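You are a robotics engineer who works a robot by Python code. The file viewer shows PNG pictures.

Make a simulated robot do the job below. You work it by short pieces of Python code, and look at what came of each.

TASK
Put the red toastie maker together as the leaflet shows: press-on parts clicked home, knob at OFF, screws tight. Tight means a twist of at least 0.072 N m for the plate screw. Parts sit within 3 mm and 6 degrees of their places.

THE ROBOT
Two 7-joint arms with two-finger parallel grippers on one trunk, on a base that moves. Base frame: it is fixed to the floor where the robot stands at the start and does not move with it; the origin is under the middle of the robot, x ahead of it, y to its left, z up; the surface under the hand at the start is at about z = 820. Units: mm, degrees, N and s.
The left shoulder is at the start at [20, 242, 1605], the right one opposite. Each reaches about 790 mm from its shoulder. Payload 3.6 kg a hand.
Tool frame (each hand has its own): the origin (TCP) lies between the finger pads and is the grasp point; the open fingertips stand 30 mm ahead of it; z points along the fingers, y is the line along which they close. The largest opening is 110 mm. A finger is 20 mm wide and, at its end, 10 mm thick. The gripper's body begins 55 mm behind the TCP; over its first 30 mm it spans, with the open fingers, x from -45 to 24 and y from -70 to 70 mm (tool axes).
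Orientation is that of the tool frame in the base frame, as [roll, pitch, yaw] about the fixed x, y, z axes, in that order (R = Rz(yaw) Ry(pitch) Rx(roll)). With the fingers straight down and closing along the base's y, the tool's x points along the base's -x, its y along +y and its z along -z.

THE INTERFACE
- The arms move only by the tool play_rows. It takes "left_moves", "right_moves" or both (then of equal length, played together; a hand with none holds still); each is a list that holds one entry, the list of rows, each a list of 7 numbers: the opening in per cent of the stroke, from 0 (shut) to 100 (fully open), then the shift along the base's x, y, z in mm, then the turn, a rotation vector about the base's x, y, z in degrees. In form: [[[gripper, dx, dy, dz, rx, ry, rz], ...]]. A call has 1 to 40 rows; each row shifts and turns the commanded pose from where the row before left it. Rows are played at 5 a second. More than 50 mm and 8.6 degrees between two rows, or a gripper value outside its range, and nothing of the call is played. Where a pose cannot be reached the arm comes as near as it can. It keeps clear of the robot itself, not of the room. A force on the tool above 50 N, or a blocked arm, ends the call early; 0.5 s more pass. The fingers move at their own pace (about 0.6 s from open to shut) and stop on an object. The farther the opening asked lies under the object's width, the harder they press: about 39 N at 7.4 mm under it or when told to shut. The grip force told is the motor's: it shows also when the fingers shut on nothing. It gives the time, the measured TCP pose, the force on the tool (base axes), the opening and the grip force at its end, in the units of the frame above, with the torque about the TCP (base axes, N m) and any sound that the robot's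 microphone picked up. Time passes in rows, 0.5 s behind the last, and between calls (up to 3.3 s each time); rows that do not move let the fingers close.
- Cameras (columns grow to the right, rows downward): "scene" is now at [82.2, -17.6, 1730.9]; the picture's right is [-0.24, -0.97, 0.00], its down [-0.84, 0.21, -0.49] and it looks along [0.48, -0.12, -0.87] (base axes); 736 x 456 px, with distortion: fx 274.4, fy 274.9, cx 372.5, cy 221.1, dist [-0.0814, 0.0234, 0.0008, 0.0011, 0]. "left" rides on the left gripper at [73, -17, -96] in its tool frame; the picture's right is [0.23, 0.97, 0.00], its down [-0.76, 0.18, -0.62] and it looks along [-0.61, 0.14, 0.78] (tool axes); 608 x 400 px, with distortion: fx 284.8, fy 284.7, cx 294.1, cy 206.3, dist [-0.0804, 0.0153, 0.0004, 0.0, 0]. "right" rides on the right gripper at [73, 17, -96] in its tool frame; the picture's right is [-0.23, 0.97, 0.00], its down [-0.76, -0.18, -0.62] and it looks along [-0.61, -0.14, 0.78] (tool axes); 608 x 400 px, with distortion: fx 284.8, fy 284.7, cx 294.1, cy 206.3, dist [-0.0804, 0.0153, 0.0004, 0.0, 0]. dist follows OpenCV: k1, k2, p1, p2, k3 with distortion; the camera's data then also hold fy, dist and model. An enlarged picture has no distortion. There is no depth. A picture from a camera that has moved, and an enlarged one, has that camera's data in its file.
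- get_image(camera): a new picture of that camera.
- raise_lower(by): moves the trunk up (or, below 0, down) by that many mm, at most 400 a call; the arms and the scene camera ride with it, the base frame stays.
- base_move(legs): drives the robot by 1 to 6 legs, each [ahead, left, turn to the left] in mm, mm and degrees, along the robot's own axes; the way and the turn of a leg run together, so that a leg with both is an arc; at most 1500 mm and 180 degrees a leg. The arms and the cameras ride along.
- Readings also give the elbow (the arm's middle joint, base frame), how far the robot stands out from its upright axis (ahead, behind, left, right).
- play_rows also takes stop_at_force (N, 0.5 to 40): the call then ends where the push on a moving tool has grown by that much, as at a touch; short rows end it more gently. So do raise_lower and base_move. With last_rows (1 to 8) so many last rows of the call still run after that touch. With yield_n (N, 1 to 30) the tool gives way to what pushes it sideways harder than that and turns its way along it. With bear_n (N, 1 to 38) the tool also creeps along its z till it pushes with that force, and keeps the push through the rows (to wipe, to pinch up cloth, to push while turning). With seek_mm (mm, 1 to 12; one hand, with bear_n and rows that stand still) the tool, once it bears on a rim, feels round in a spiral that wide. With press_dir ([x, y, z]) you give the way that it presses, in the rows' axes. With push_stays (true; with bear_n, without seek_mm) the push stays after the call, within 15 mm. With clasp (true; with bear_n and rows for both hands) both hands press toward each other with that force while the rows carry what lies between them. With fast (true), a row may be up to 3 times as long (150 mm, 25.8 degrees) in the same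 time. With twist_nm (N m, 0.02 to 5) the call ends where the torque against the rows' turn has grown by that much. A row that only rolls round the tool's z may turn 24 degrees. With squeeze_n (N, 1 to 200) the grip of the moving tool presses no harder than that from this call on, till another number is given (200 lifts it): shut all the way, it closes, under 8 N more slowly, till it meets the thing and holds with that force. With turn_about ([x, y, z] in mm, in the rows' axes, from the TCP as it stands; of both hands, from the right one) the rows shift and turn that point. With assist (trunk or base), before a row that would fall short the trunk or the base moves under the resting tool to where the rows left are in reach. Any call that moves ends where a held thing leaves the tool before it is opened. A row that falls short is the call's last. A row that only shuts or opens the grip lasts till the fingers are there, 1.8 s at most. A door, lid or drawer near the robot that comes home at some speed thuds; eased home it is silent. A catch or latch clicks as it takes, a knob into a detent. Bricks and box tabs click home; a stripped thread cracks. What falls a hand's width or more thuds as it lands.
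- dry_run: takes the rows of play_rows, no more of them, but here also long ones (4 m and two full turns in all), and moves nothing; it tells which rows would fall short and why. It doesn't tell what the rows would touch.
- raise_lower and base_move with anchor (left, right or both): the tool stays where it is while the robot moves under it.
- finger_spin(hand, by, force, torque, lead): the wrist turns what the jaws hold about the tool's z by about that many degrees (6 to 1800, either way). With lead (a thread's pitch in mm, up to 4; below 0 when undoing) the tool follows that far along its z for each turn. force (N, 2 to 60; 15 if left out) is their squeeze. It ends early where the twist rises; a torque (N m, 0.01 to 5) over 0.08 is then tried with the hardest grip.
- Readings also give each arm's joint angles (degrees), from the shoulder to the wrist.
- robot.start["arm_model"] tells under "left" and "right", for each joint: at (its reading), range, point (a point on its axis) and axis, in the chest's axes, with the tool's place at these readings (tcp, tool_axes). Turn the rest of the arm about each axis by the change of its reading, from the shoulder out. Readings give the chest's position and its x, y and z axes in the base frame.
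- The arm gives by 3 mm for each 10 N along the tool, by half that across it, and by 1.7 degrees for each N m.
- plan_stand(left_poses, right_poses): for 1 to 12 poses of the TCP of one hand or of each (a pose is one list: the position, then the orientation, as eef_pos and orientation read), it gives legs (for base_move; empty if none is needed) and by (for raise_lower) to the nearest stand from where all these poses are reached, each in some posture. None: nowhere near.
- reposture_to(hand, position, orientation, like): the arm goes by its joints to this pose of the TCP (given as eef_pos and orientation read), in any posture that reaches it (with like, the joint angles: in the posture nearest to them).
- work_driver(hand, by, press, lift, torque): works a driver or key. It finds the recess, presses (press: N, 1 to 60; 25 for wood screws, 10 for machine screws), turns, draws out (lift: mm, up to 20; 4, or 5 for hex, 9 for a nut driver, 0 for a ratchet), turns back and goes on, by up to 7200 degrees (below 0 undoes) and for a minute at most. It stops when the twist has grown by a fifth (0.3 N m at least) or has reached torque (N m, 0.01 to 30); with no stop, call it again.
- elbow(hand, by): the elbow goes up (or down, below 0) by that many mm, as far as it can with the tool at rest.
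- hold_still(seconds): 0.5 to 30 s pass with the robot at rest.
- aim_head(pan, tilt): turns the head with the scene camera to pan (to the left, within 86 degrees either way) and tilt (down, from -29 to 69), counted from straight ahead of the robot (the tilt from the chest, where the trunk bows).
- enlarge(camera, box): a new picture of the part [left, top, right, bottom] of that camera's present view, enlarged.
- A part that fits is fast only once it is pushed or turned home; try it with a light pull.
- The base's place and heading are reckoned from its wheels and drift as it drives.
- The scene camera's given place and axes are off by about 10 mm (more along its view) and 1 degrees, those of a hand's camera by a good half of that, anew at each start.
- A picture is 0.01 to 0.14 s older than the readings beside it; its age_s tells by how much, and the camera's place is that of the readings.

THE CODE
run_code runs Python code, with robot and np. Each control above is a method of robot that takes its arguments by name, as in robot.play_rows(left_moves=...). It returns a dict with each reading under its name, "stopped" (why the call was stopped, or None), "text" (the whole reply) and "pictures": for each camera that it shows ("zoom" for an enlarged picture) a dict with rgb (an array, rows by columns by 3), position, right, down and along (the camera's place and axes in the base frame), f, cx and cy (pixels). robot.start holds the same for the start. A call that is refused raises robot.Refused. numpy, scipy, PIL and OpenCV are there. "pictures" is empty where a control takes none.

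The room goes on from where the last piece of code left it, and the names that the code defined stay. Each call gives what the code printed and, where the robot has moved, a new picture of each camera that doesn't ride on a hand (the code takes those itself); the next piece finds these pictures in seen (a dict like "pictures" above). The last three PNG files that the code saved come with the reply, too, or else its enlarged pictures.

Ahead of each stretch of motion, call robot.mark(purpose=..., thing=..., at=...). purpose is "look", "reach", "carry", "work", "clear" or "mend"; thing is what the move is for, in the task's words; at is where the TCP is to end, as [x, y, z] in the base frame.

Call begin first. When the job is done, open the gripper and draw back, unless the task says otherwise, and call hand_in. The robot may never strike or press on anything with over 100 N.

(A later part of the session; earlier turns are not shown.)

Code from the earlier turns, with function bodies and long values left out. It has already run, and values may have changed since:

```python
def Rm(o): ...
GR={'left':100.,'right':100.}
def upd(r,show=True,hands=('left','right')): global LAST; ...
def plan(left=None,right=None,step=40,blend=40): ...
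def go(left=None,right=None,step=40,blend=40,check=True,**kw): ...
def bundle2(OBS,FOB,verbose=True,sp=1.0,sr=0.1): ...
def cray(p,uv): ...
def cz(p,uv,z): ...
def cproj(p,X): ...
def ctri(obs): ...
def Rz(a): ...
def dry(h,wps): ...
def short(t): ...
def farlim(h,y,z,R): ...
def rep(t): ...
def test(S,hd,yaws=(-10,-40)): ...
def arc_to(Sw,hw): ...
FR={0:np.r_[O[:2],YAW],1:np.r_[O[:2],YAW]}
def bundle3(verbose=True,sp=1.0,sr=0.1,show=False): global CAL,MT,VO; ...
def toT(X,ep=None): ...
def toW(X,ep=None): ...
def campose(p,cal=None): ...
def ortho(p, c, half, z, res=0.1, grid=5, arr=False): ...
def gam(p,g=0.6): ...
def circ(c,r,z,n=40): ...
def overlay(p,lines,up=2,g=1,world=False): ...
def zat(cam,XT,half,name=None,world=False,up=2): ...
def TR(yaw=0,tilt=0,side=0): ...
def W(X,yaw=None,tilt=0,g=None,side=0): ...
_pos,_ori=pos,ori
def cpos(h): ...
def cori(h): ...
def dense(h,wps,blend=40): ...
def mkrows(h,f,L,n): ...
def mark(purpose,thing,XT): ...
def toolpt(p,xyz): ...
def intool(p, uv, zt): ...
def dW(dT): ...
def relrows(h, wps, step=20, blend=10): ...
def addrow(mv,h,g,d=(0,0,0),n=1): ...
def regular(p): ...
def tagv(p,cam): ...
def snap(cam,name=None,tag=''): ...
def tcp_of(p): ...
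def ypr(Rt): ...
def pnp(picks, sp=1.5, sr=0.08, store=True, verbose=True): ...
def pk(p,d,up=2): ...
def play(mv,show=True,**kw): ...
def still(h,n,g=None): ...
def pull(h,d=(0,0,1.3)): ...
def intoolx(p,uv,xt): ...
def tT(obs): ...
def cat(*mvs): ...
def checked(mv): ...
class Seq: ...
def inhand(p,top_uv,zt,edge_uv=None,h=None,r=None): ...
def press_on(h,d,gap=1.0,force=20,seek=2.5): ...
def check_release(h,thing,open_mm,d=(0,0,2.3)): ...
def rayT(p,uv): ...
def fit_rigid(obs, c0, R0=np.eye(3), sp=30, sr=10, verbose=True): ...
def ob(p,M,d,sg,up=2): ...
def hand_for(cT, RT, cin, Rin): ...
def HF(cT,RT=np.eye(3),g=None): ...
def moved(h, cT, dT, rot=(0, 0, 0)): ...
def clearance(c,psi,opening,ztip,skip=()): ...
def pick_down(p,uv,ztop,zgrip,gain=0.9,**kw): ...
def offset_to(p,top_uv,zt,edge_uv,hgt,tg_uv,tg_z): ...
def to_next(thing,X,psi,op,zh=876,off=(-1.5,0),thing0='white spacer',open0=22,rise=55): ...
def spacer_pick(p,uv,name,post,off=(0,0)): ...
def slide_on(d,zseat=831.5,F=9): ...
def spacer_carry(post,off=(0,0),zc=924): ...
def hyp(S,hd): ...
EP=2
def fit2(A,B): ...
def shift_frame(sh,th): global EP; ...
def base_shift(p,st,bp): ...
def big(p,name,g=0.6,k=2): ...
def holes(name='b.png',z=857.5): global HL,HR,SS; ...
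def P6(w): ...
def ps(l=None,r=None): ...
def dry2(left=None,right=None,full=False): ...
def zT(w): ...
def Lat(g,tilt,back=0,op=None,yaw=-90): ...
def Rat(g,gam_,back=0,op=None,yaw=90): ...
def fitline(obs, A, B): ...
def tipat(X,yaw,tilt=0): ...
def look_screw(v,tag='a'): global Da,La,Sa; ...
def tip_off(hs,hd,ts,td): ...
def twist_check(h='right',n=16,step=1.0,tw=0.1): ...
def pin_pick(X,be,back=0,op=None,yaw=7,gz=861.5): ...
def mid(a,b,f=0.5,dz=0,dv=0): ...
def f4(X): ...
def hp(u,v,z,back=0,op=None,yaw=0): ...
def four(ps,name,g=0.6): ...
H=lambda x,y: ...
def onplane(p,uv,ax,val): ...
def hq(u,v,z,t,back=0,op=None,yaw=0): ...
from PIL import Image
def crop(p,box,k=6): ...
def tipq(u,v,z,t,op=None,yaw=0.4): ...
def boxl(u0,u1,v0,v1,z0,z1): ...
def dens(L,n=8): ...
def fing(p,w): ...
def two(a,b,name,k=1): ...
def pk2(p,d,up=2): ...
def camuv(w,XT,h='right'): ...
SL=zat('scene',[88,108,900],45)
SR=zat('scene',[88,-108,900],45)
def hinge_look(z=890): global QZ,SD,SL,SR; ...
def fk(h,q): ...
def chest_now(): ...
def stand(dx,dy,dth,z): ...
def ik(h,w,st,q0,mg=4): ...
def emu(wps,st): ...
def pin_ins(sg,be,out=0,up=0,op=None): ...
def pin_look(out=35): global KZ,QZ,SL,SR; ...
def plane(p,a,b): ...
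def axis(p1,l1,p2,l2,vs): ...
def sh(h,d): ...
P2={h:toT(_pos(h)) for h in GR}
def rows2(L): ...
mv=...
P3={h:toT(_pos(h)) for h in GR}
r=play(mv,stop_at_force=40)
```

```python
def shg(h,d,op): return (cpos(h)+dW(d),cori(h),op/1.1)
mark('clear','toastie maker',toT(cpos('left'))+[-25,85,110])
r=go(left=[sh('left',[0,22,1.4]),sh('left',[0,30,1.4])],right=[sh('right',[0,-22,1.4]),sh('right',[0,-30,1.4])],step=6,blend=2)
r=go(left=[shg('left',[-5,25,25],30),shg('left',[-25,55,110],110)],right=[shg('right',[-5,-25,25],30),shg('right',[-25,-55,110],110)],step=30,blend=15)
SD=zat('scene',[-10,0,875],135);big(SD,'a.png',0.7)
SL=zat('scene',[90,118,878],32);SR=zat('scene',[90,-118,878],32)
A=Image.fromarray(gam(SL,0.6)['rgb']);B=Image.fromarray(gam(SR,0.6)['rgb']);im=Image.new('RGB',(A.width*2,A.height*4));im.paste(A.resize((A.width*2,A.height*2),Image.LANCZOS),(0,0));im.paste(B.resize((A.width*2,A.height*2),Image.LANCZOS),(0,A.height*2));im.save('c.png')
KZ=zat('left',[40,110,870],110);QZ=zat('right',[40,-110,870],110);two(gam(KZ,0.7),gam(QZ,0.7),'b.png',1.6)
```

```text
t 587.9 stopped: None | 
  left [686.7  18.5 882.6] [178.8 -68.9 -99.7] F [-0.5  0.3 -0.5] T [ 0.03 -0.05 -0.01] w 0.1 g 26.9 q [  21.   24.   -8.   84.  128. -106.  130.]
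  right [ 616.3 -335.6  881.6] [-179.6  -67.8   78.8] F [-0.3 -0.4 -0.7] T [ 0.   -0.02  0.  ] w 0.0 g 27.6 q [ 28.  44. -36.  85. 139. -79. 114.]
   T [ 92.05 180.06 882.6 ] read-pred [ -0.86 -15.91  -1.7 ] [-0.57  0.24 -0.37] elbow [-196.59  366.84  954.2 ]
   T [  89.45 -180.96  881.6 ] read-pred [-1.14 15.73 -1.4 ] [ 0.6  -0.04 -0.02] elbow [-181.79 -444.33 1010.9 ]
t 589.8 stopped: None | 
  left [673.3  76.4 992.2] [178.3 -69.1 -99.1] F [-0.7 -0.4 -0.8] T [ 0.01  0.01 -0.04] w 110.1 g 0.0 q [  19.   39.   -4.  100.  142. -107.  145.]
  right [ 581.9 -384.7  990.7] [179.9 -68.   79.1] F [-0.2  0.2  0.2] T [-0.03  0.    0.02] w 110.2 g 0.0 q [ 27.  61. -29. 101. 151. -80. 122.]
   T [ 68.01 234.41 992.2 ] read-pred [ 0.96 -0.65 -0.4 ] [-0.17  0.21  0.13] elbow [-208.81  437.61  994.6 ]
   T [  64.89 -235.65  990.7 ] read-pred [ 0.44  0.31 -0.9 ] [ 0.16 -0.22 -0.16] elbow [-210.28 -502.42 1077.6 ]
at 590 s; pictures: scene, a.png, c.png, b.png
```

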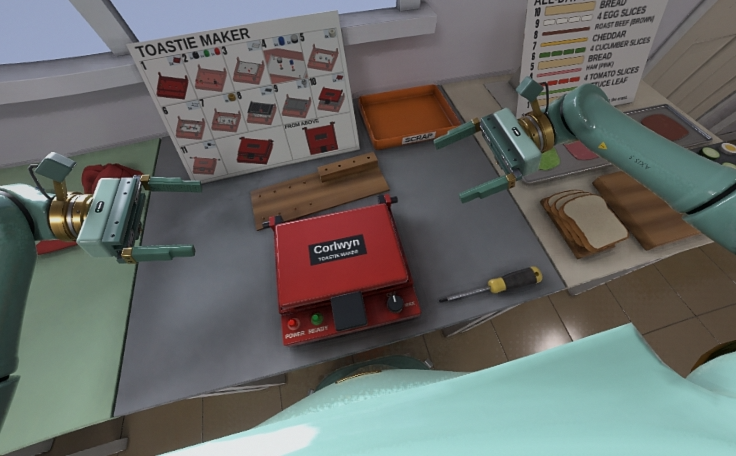

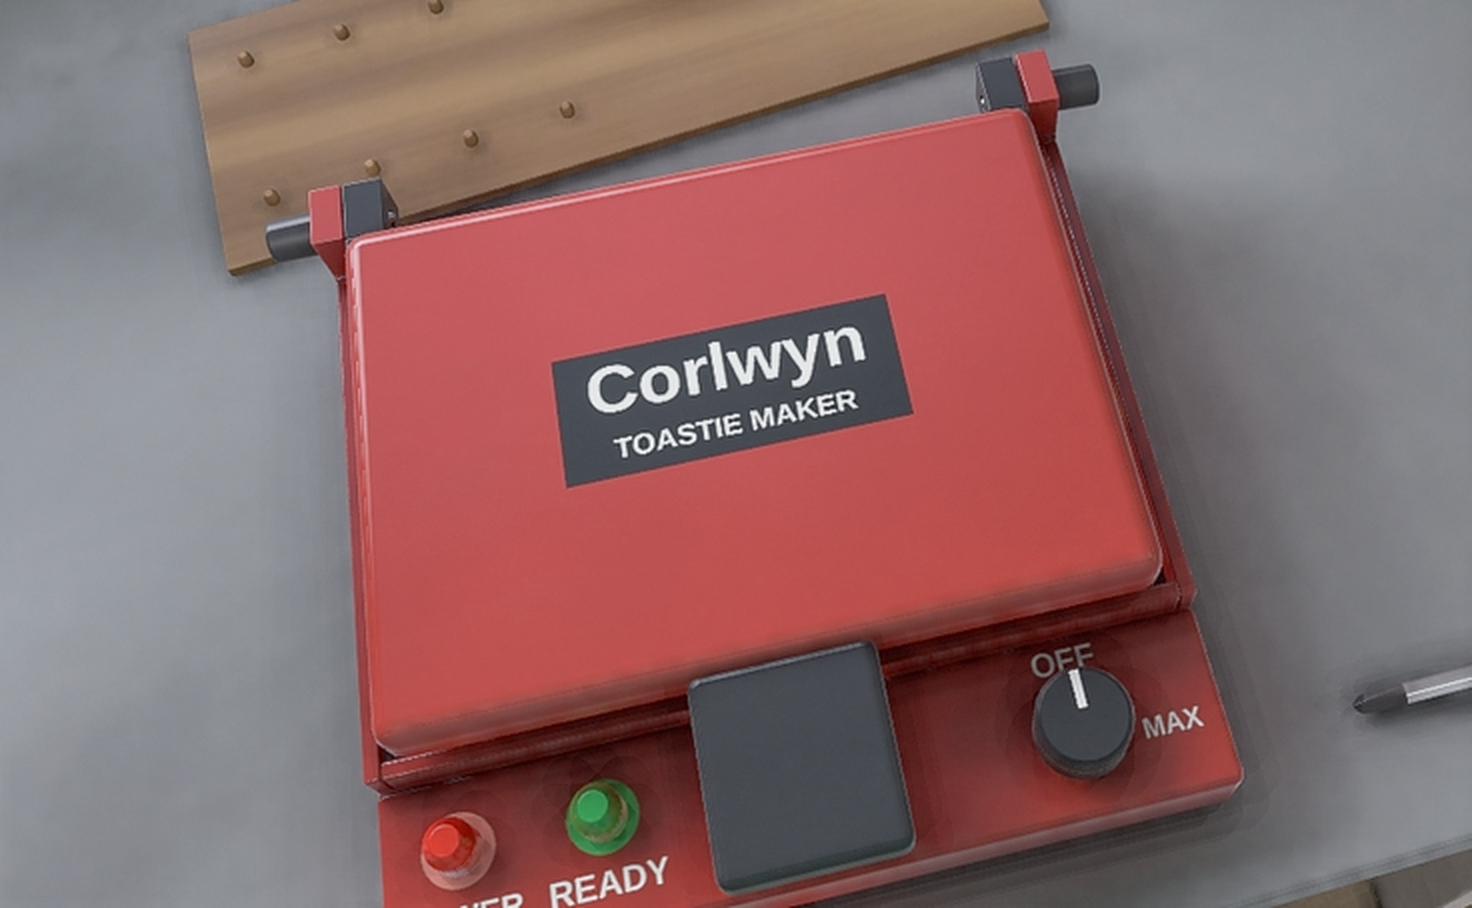

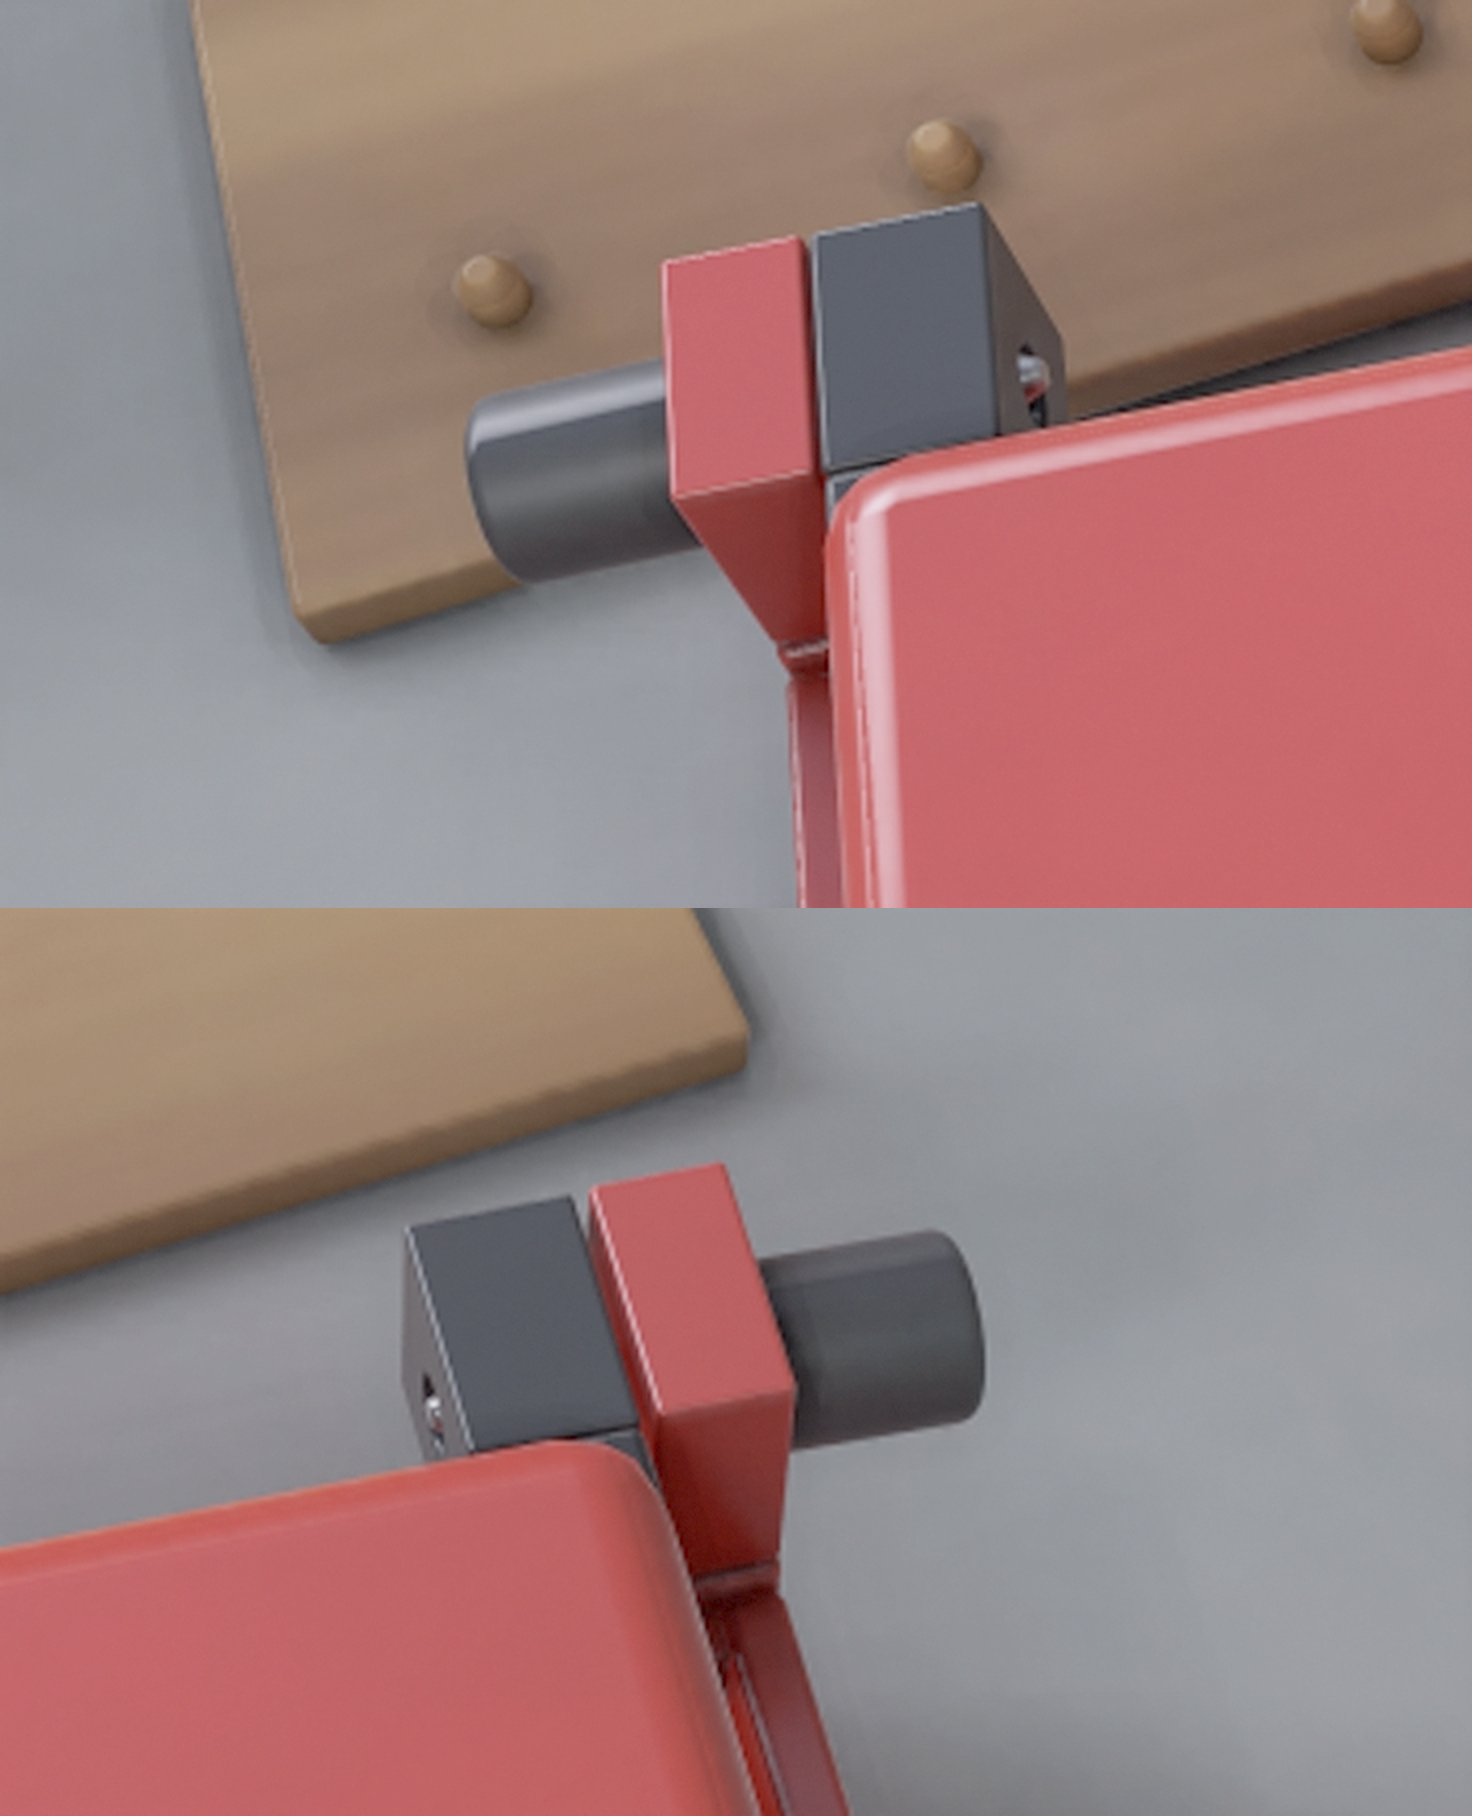

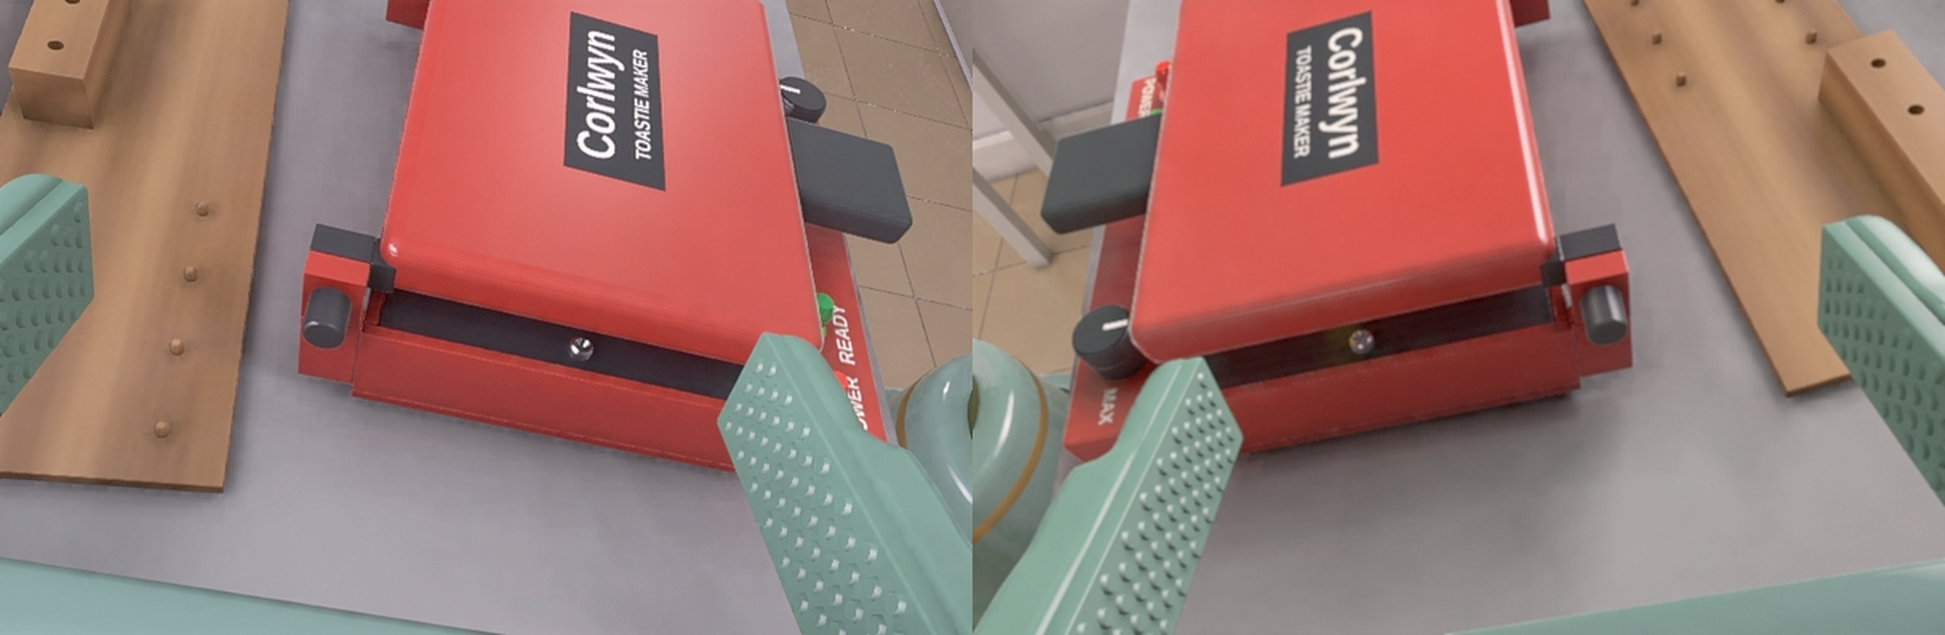

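```python
r=robot.hold_still(seconds=2);upd(r)
SL2=zat('scene',[90,118,878],32);SR2=zat('scene',[90,-118,878],32)
im=Image.new('RGB',(A.width*2,A.height*2))
for i,p in enumerate((SL,SR,SL2,SR2)): im.paste(Image.fromarray(gam(p,0.6)['rgb']),((i%2)*A.width,(i//2)*A.height))
im.save('a.png')
SK=zat('scene',[-104,-78,868],32);big(SK,'b.png',0.7)
I=SK['rgb'].astype(float);c=cproj(SK,toW([-101,-78,871]));yy,xx=np.mgrid[:I.shape[0],:I.shape[1]]
m=(I.min(2)>150)&(np.hypot(xx-c[0],yy-c[1])<42)
P=np.array([onplane(SK,(x,y),2,871) for x,y in zip(xx[m],yy[m])])[:,:2];w,v=np.linalg.eigh(np.cov(P.T));d=v[:,1]*np.sign(v[0,1])
print('pointer',m.sum(),P.mean(0),'angle from OFF',np.degrees(np.arctan2(d[1],d[0])))
```

```text
t 591.8 stopped: None | 
  left [672.9  75.7 991. ] [178.3 -69.1 -99.1] F [ 0.2  0.9 -1. ] T [ 0.01 -0.02 -0.02] w 110.1 g 0.0 q [  20.   39.   -4.  100.  142. -107.  145.]
  right [ 582.  -384.5  990.5] [-180.   -68.    79.1] F [-0.2 -0.9  0. ] T [ 0.    0.01 -0.04] w 110.2 g 0.0 q [ 27.  61. -29. 101. 151. -80. 122.]
pointer 1310 [-100.62  -77.59] angle from OFF -0.28302523333884255
at 592 s; pictures: scene, a.png, b.png
```

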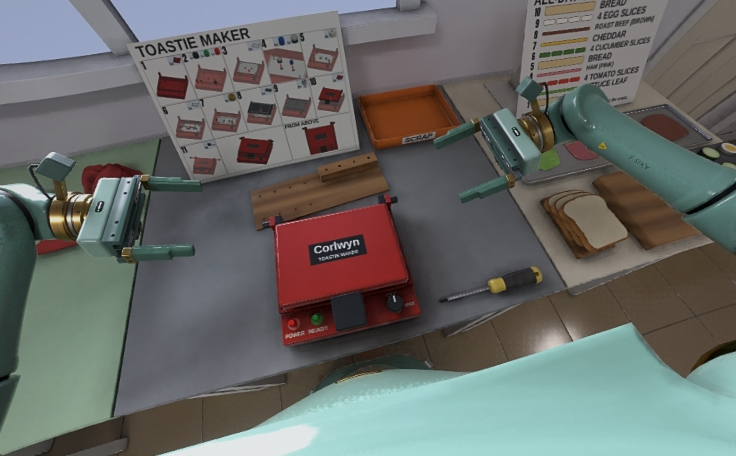

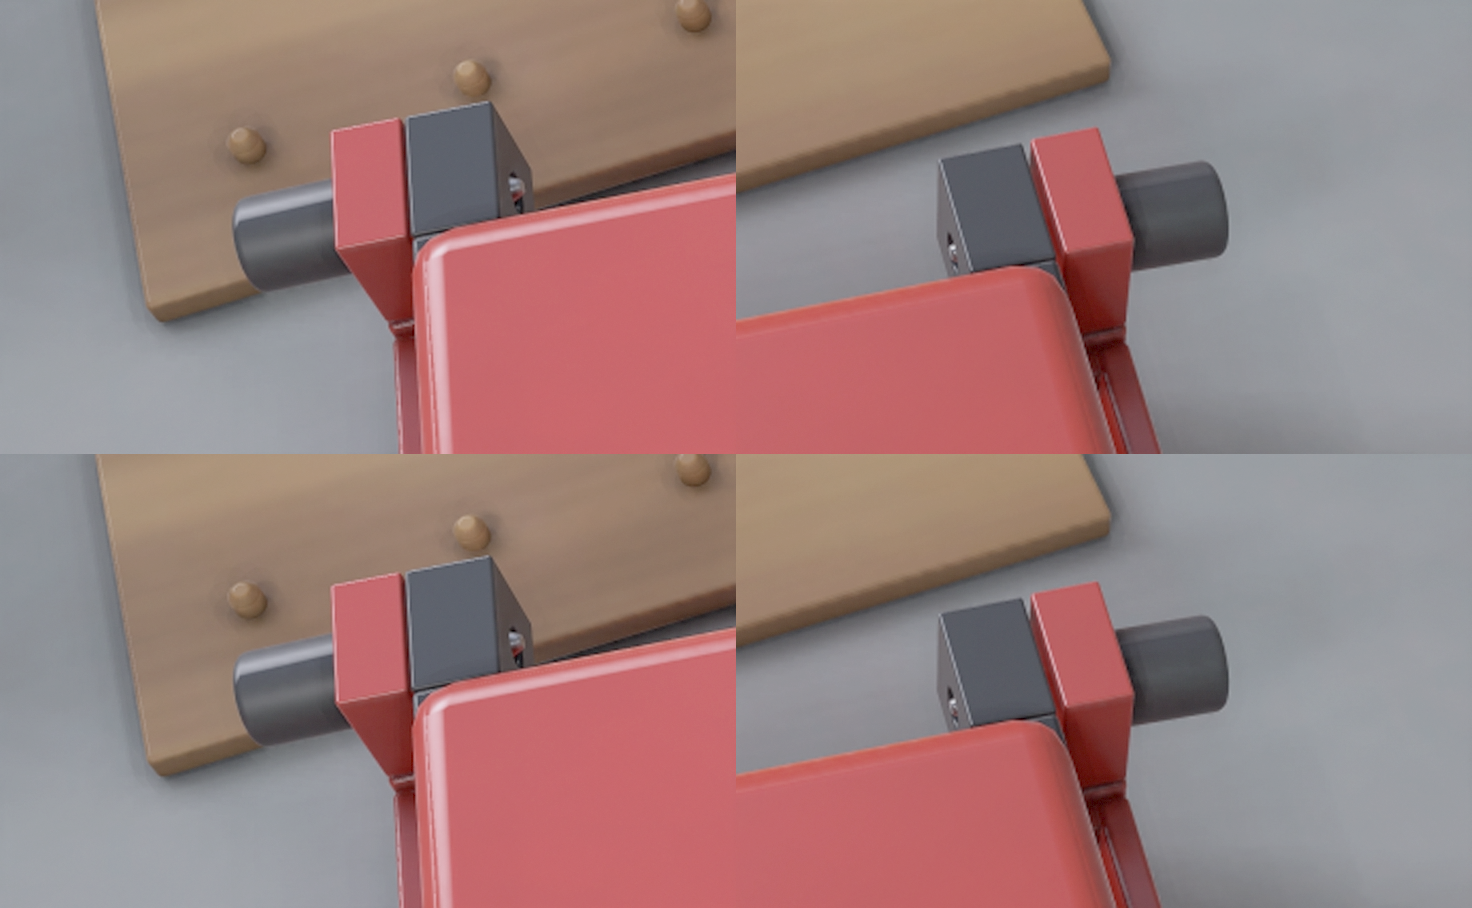

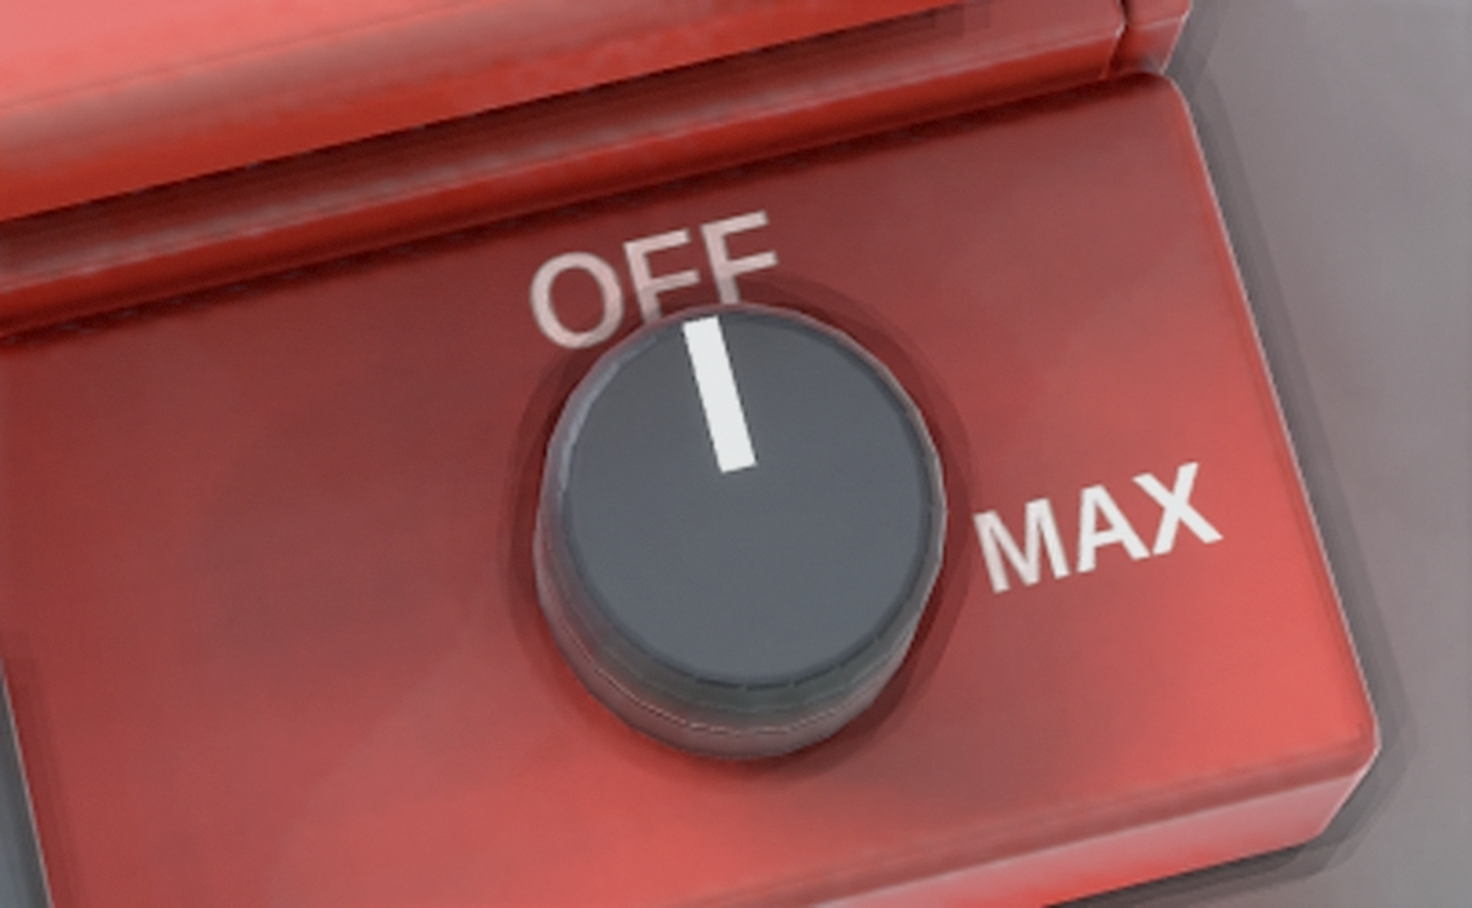

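Request:
hand_in()

```text
Handed in.
```

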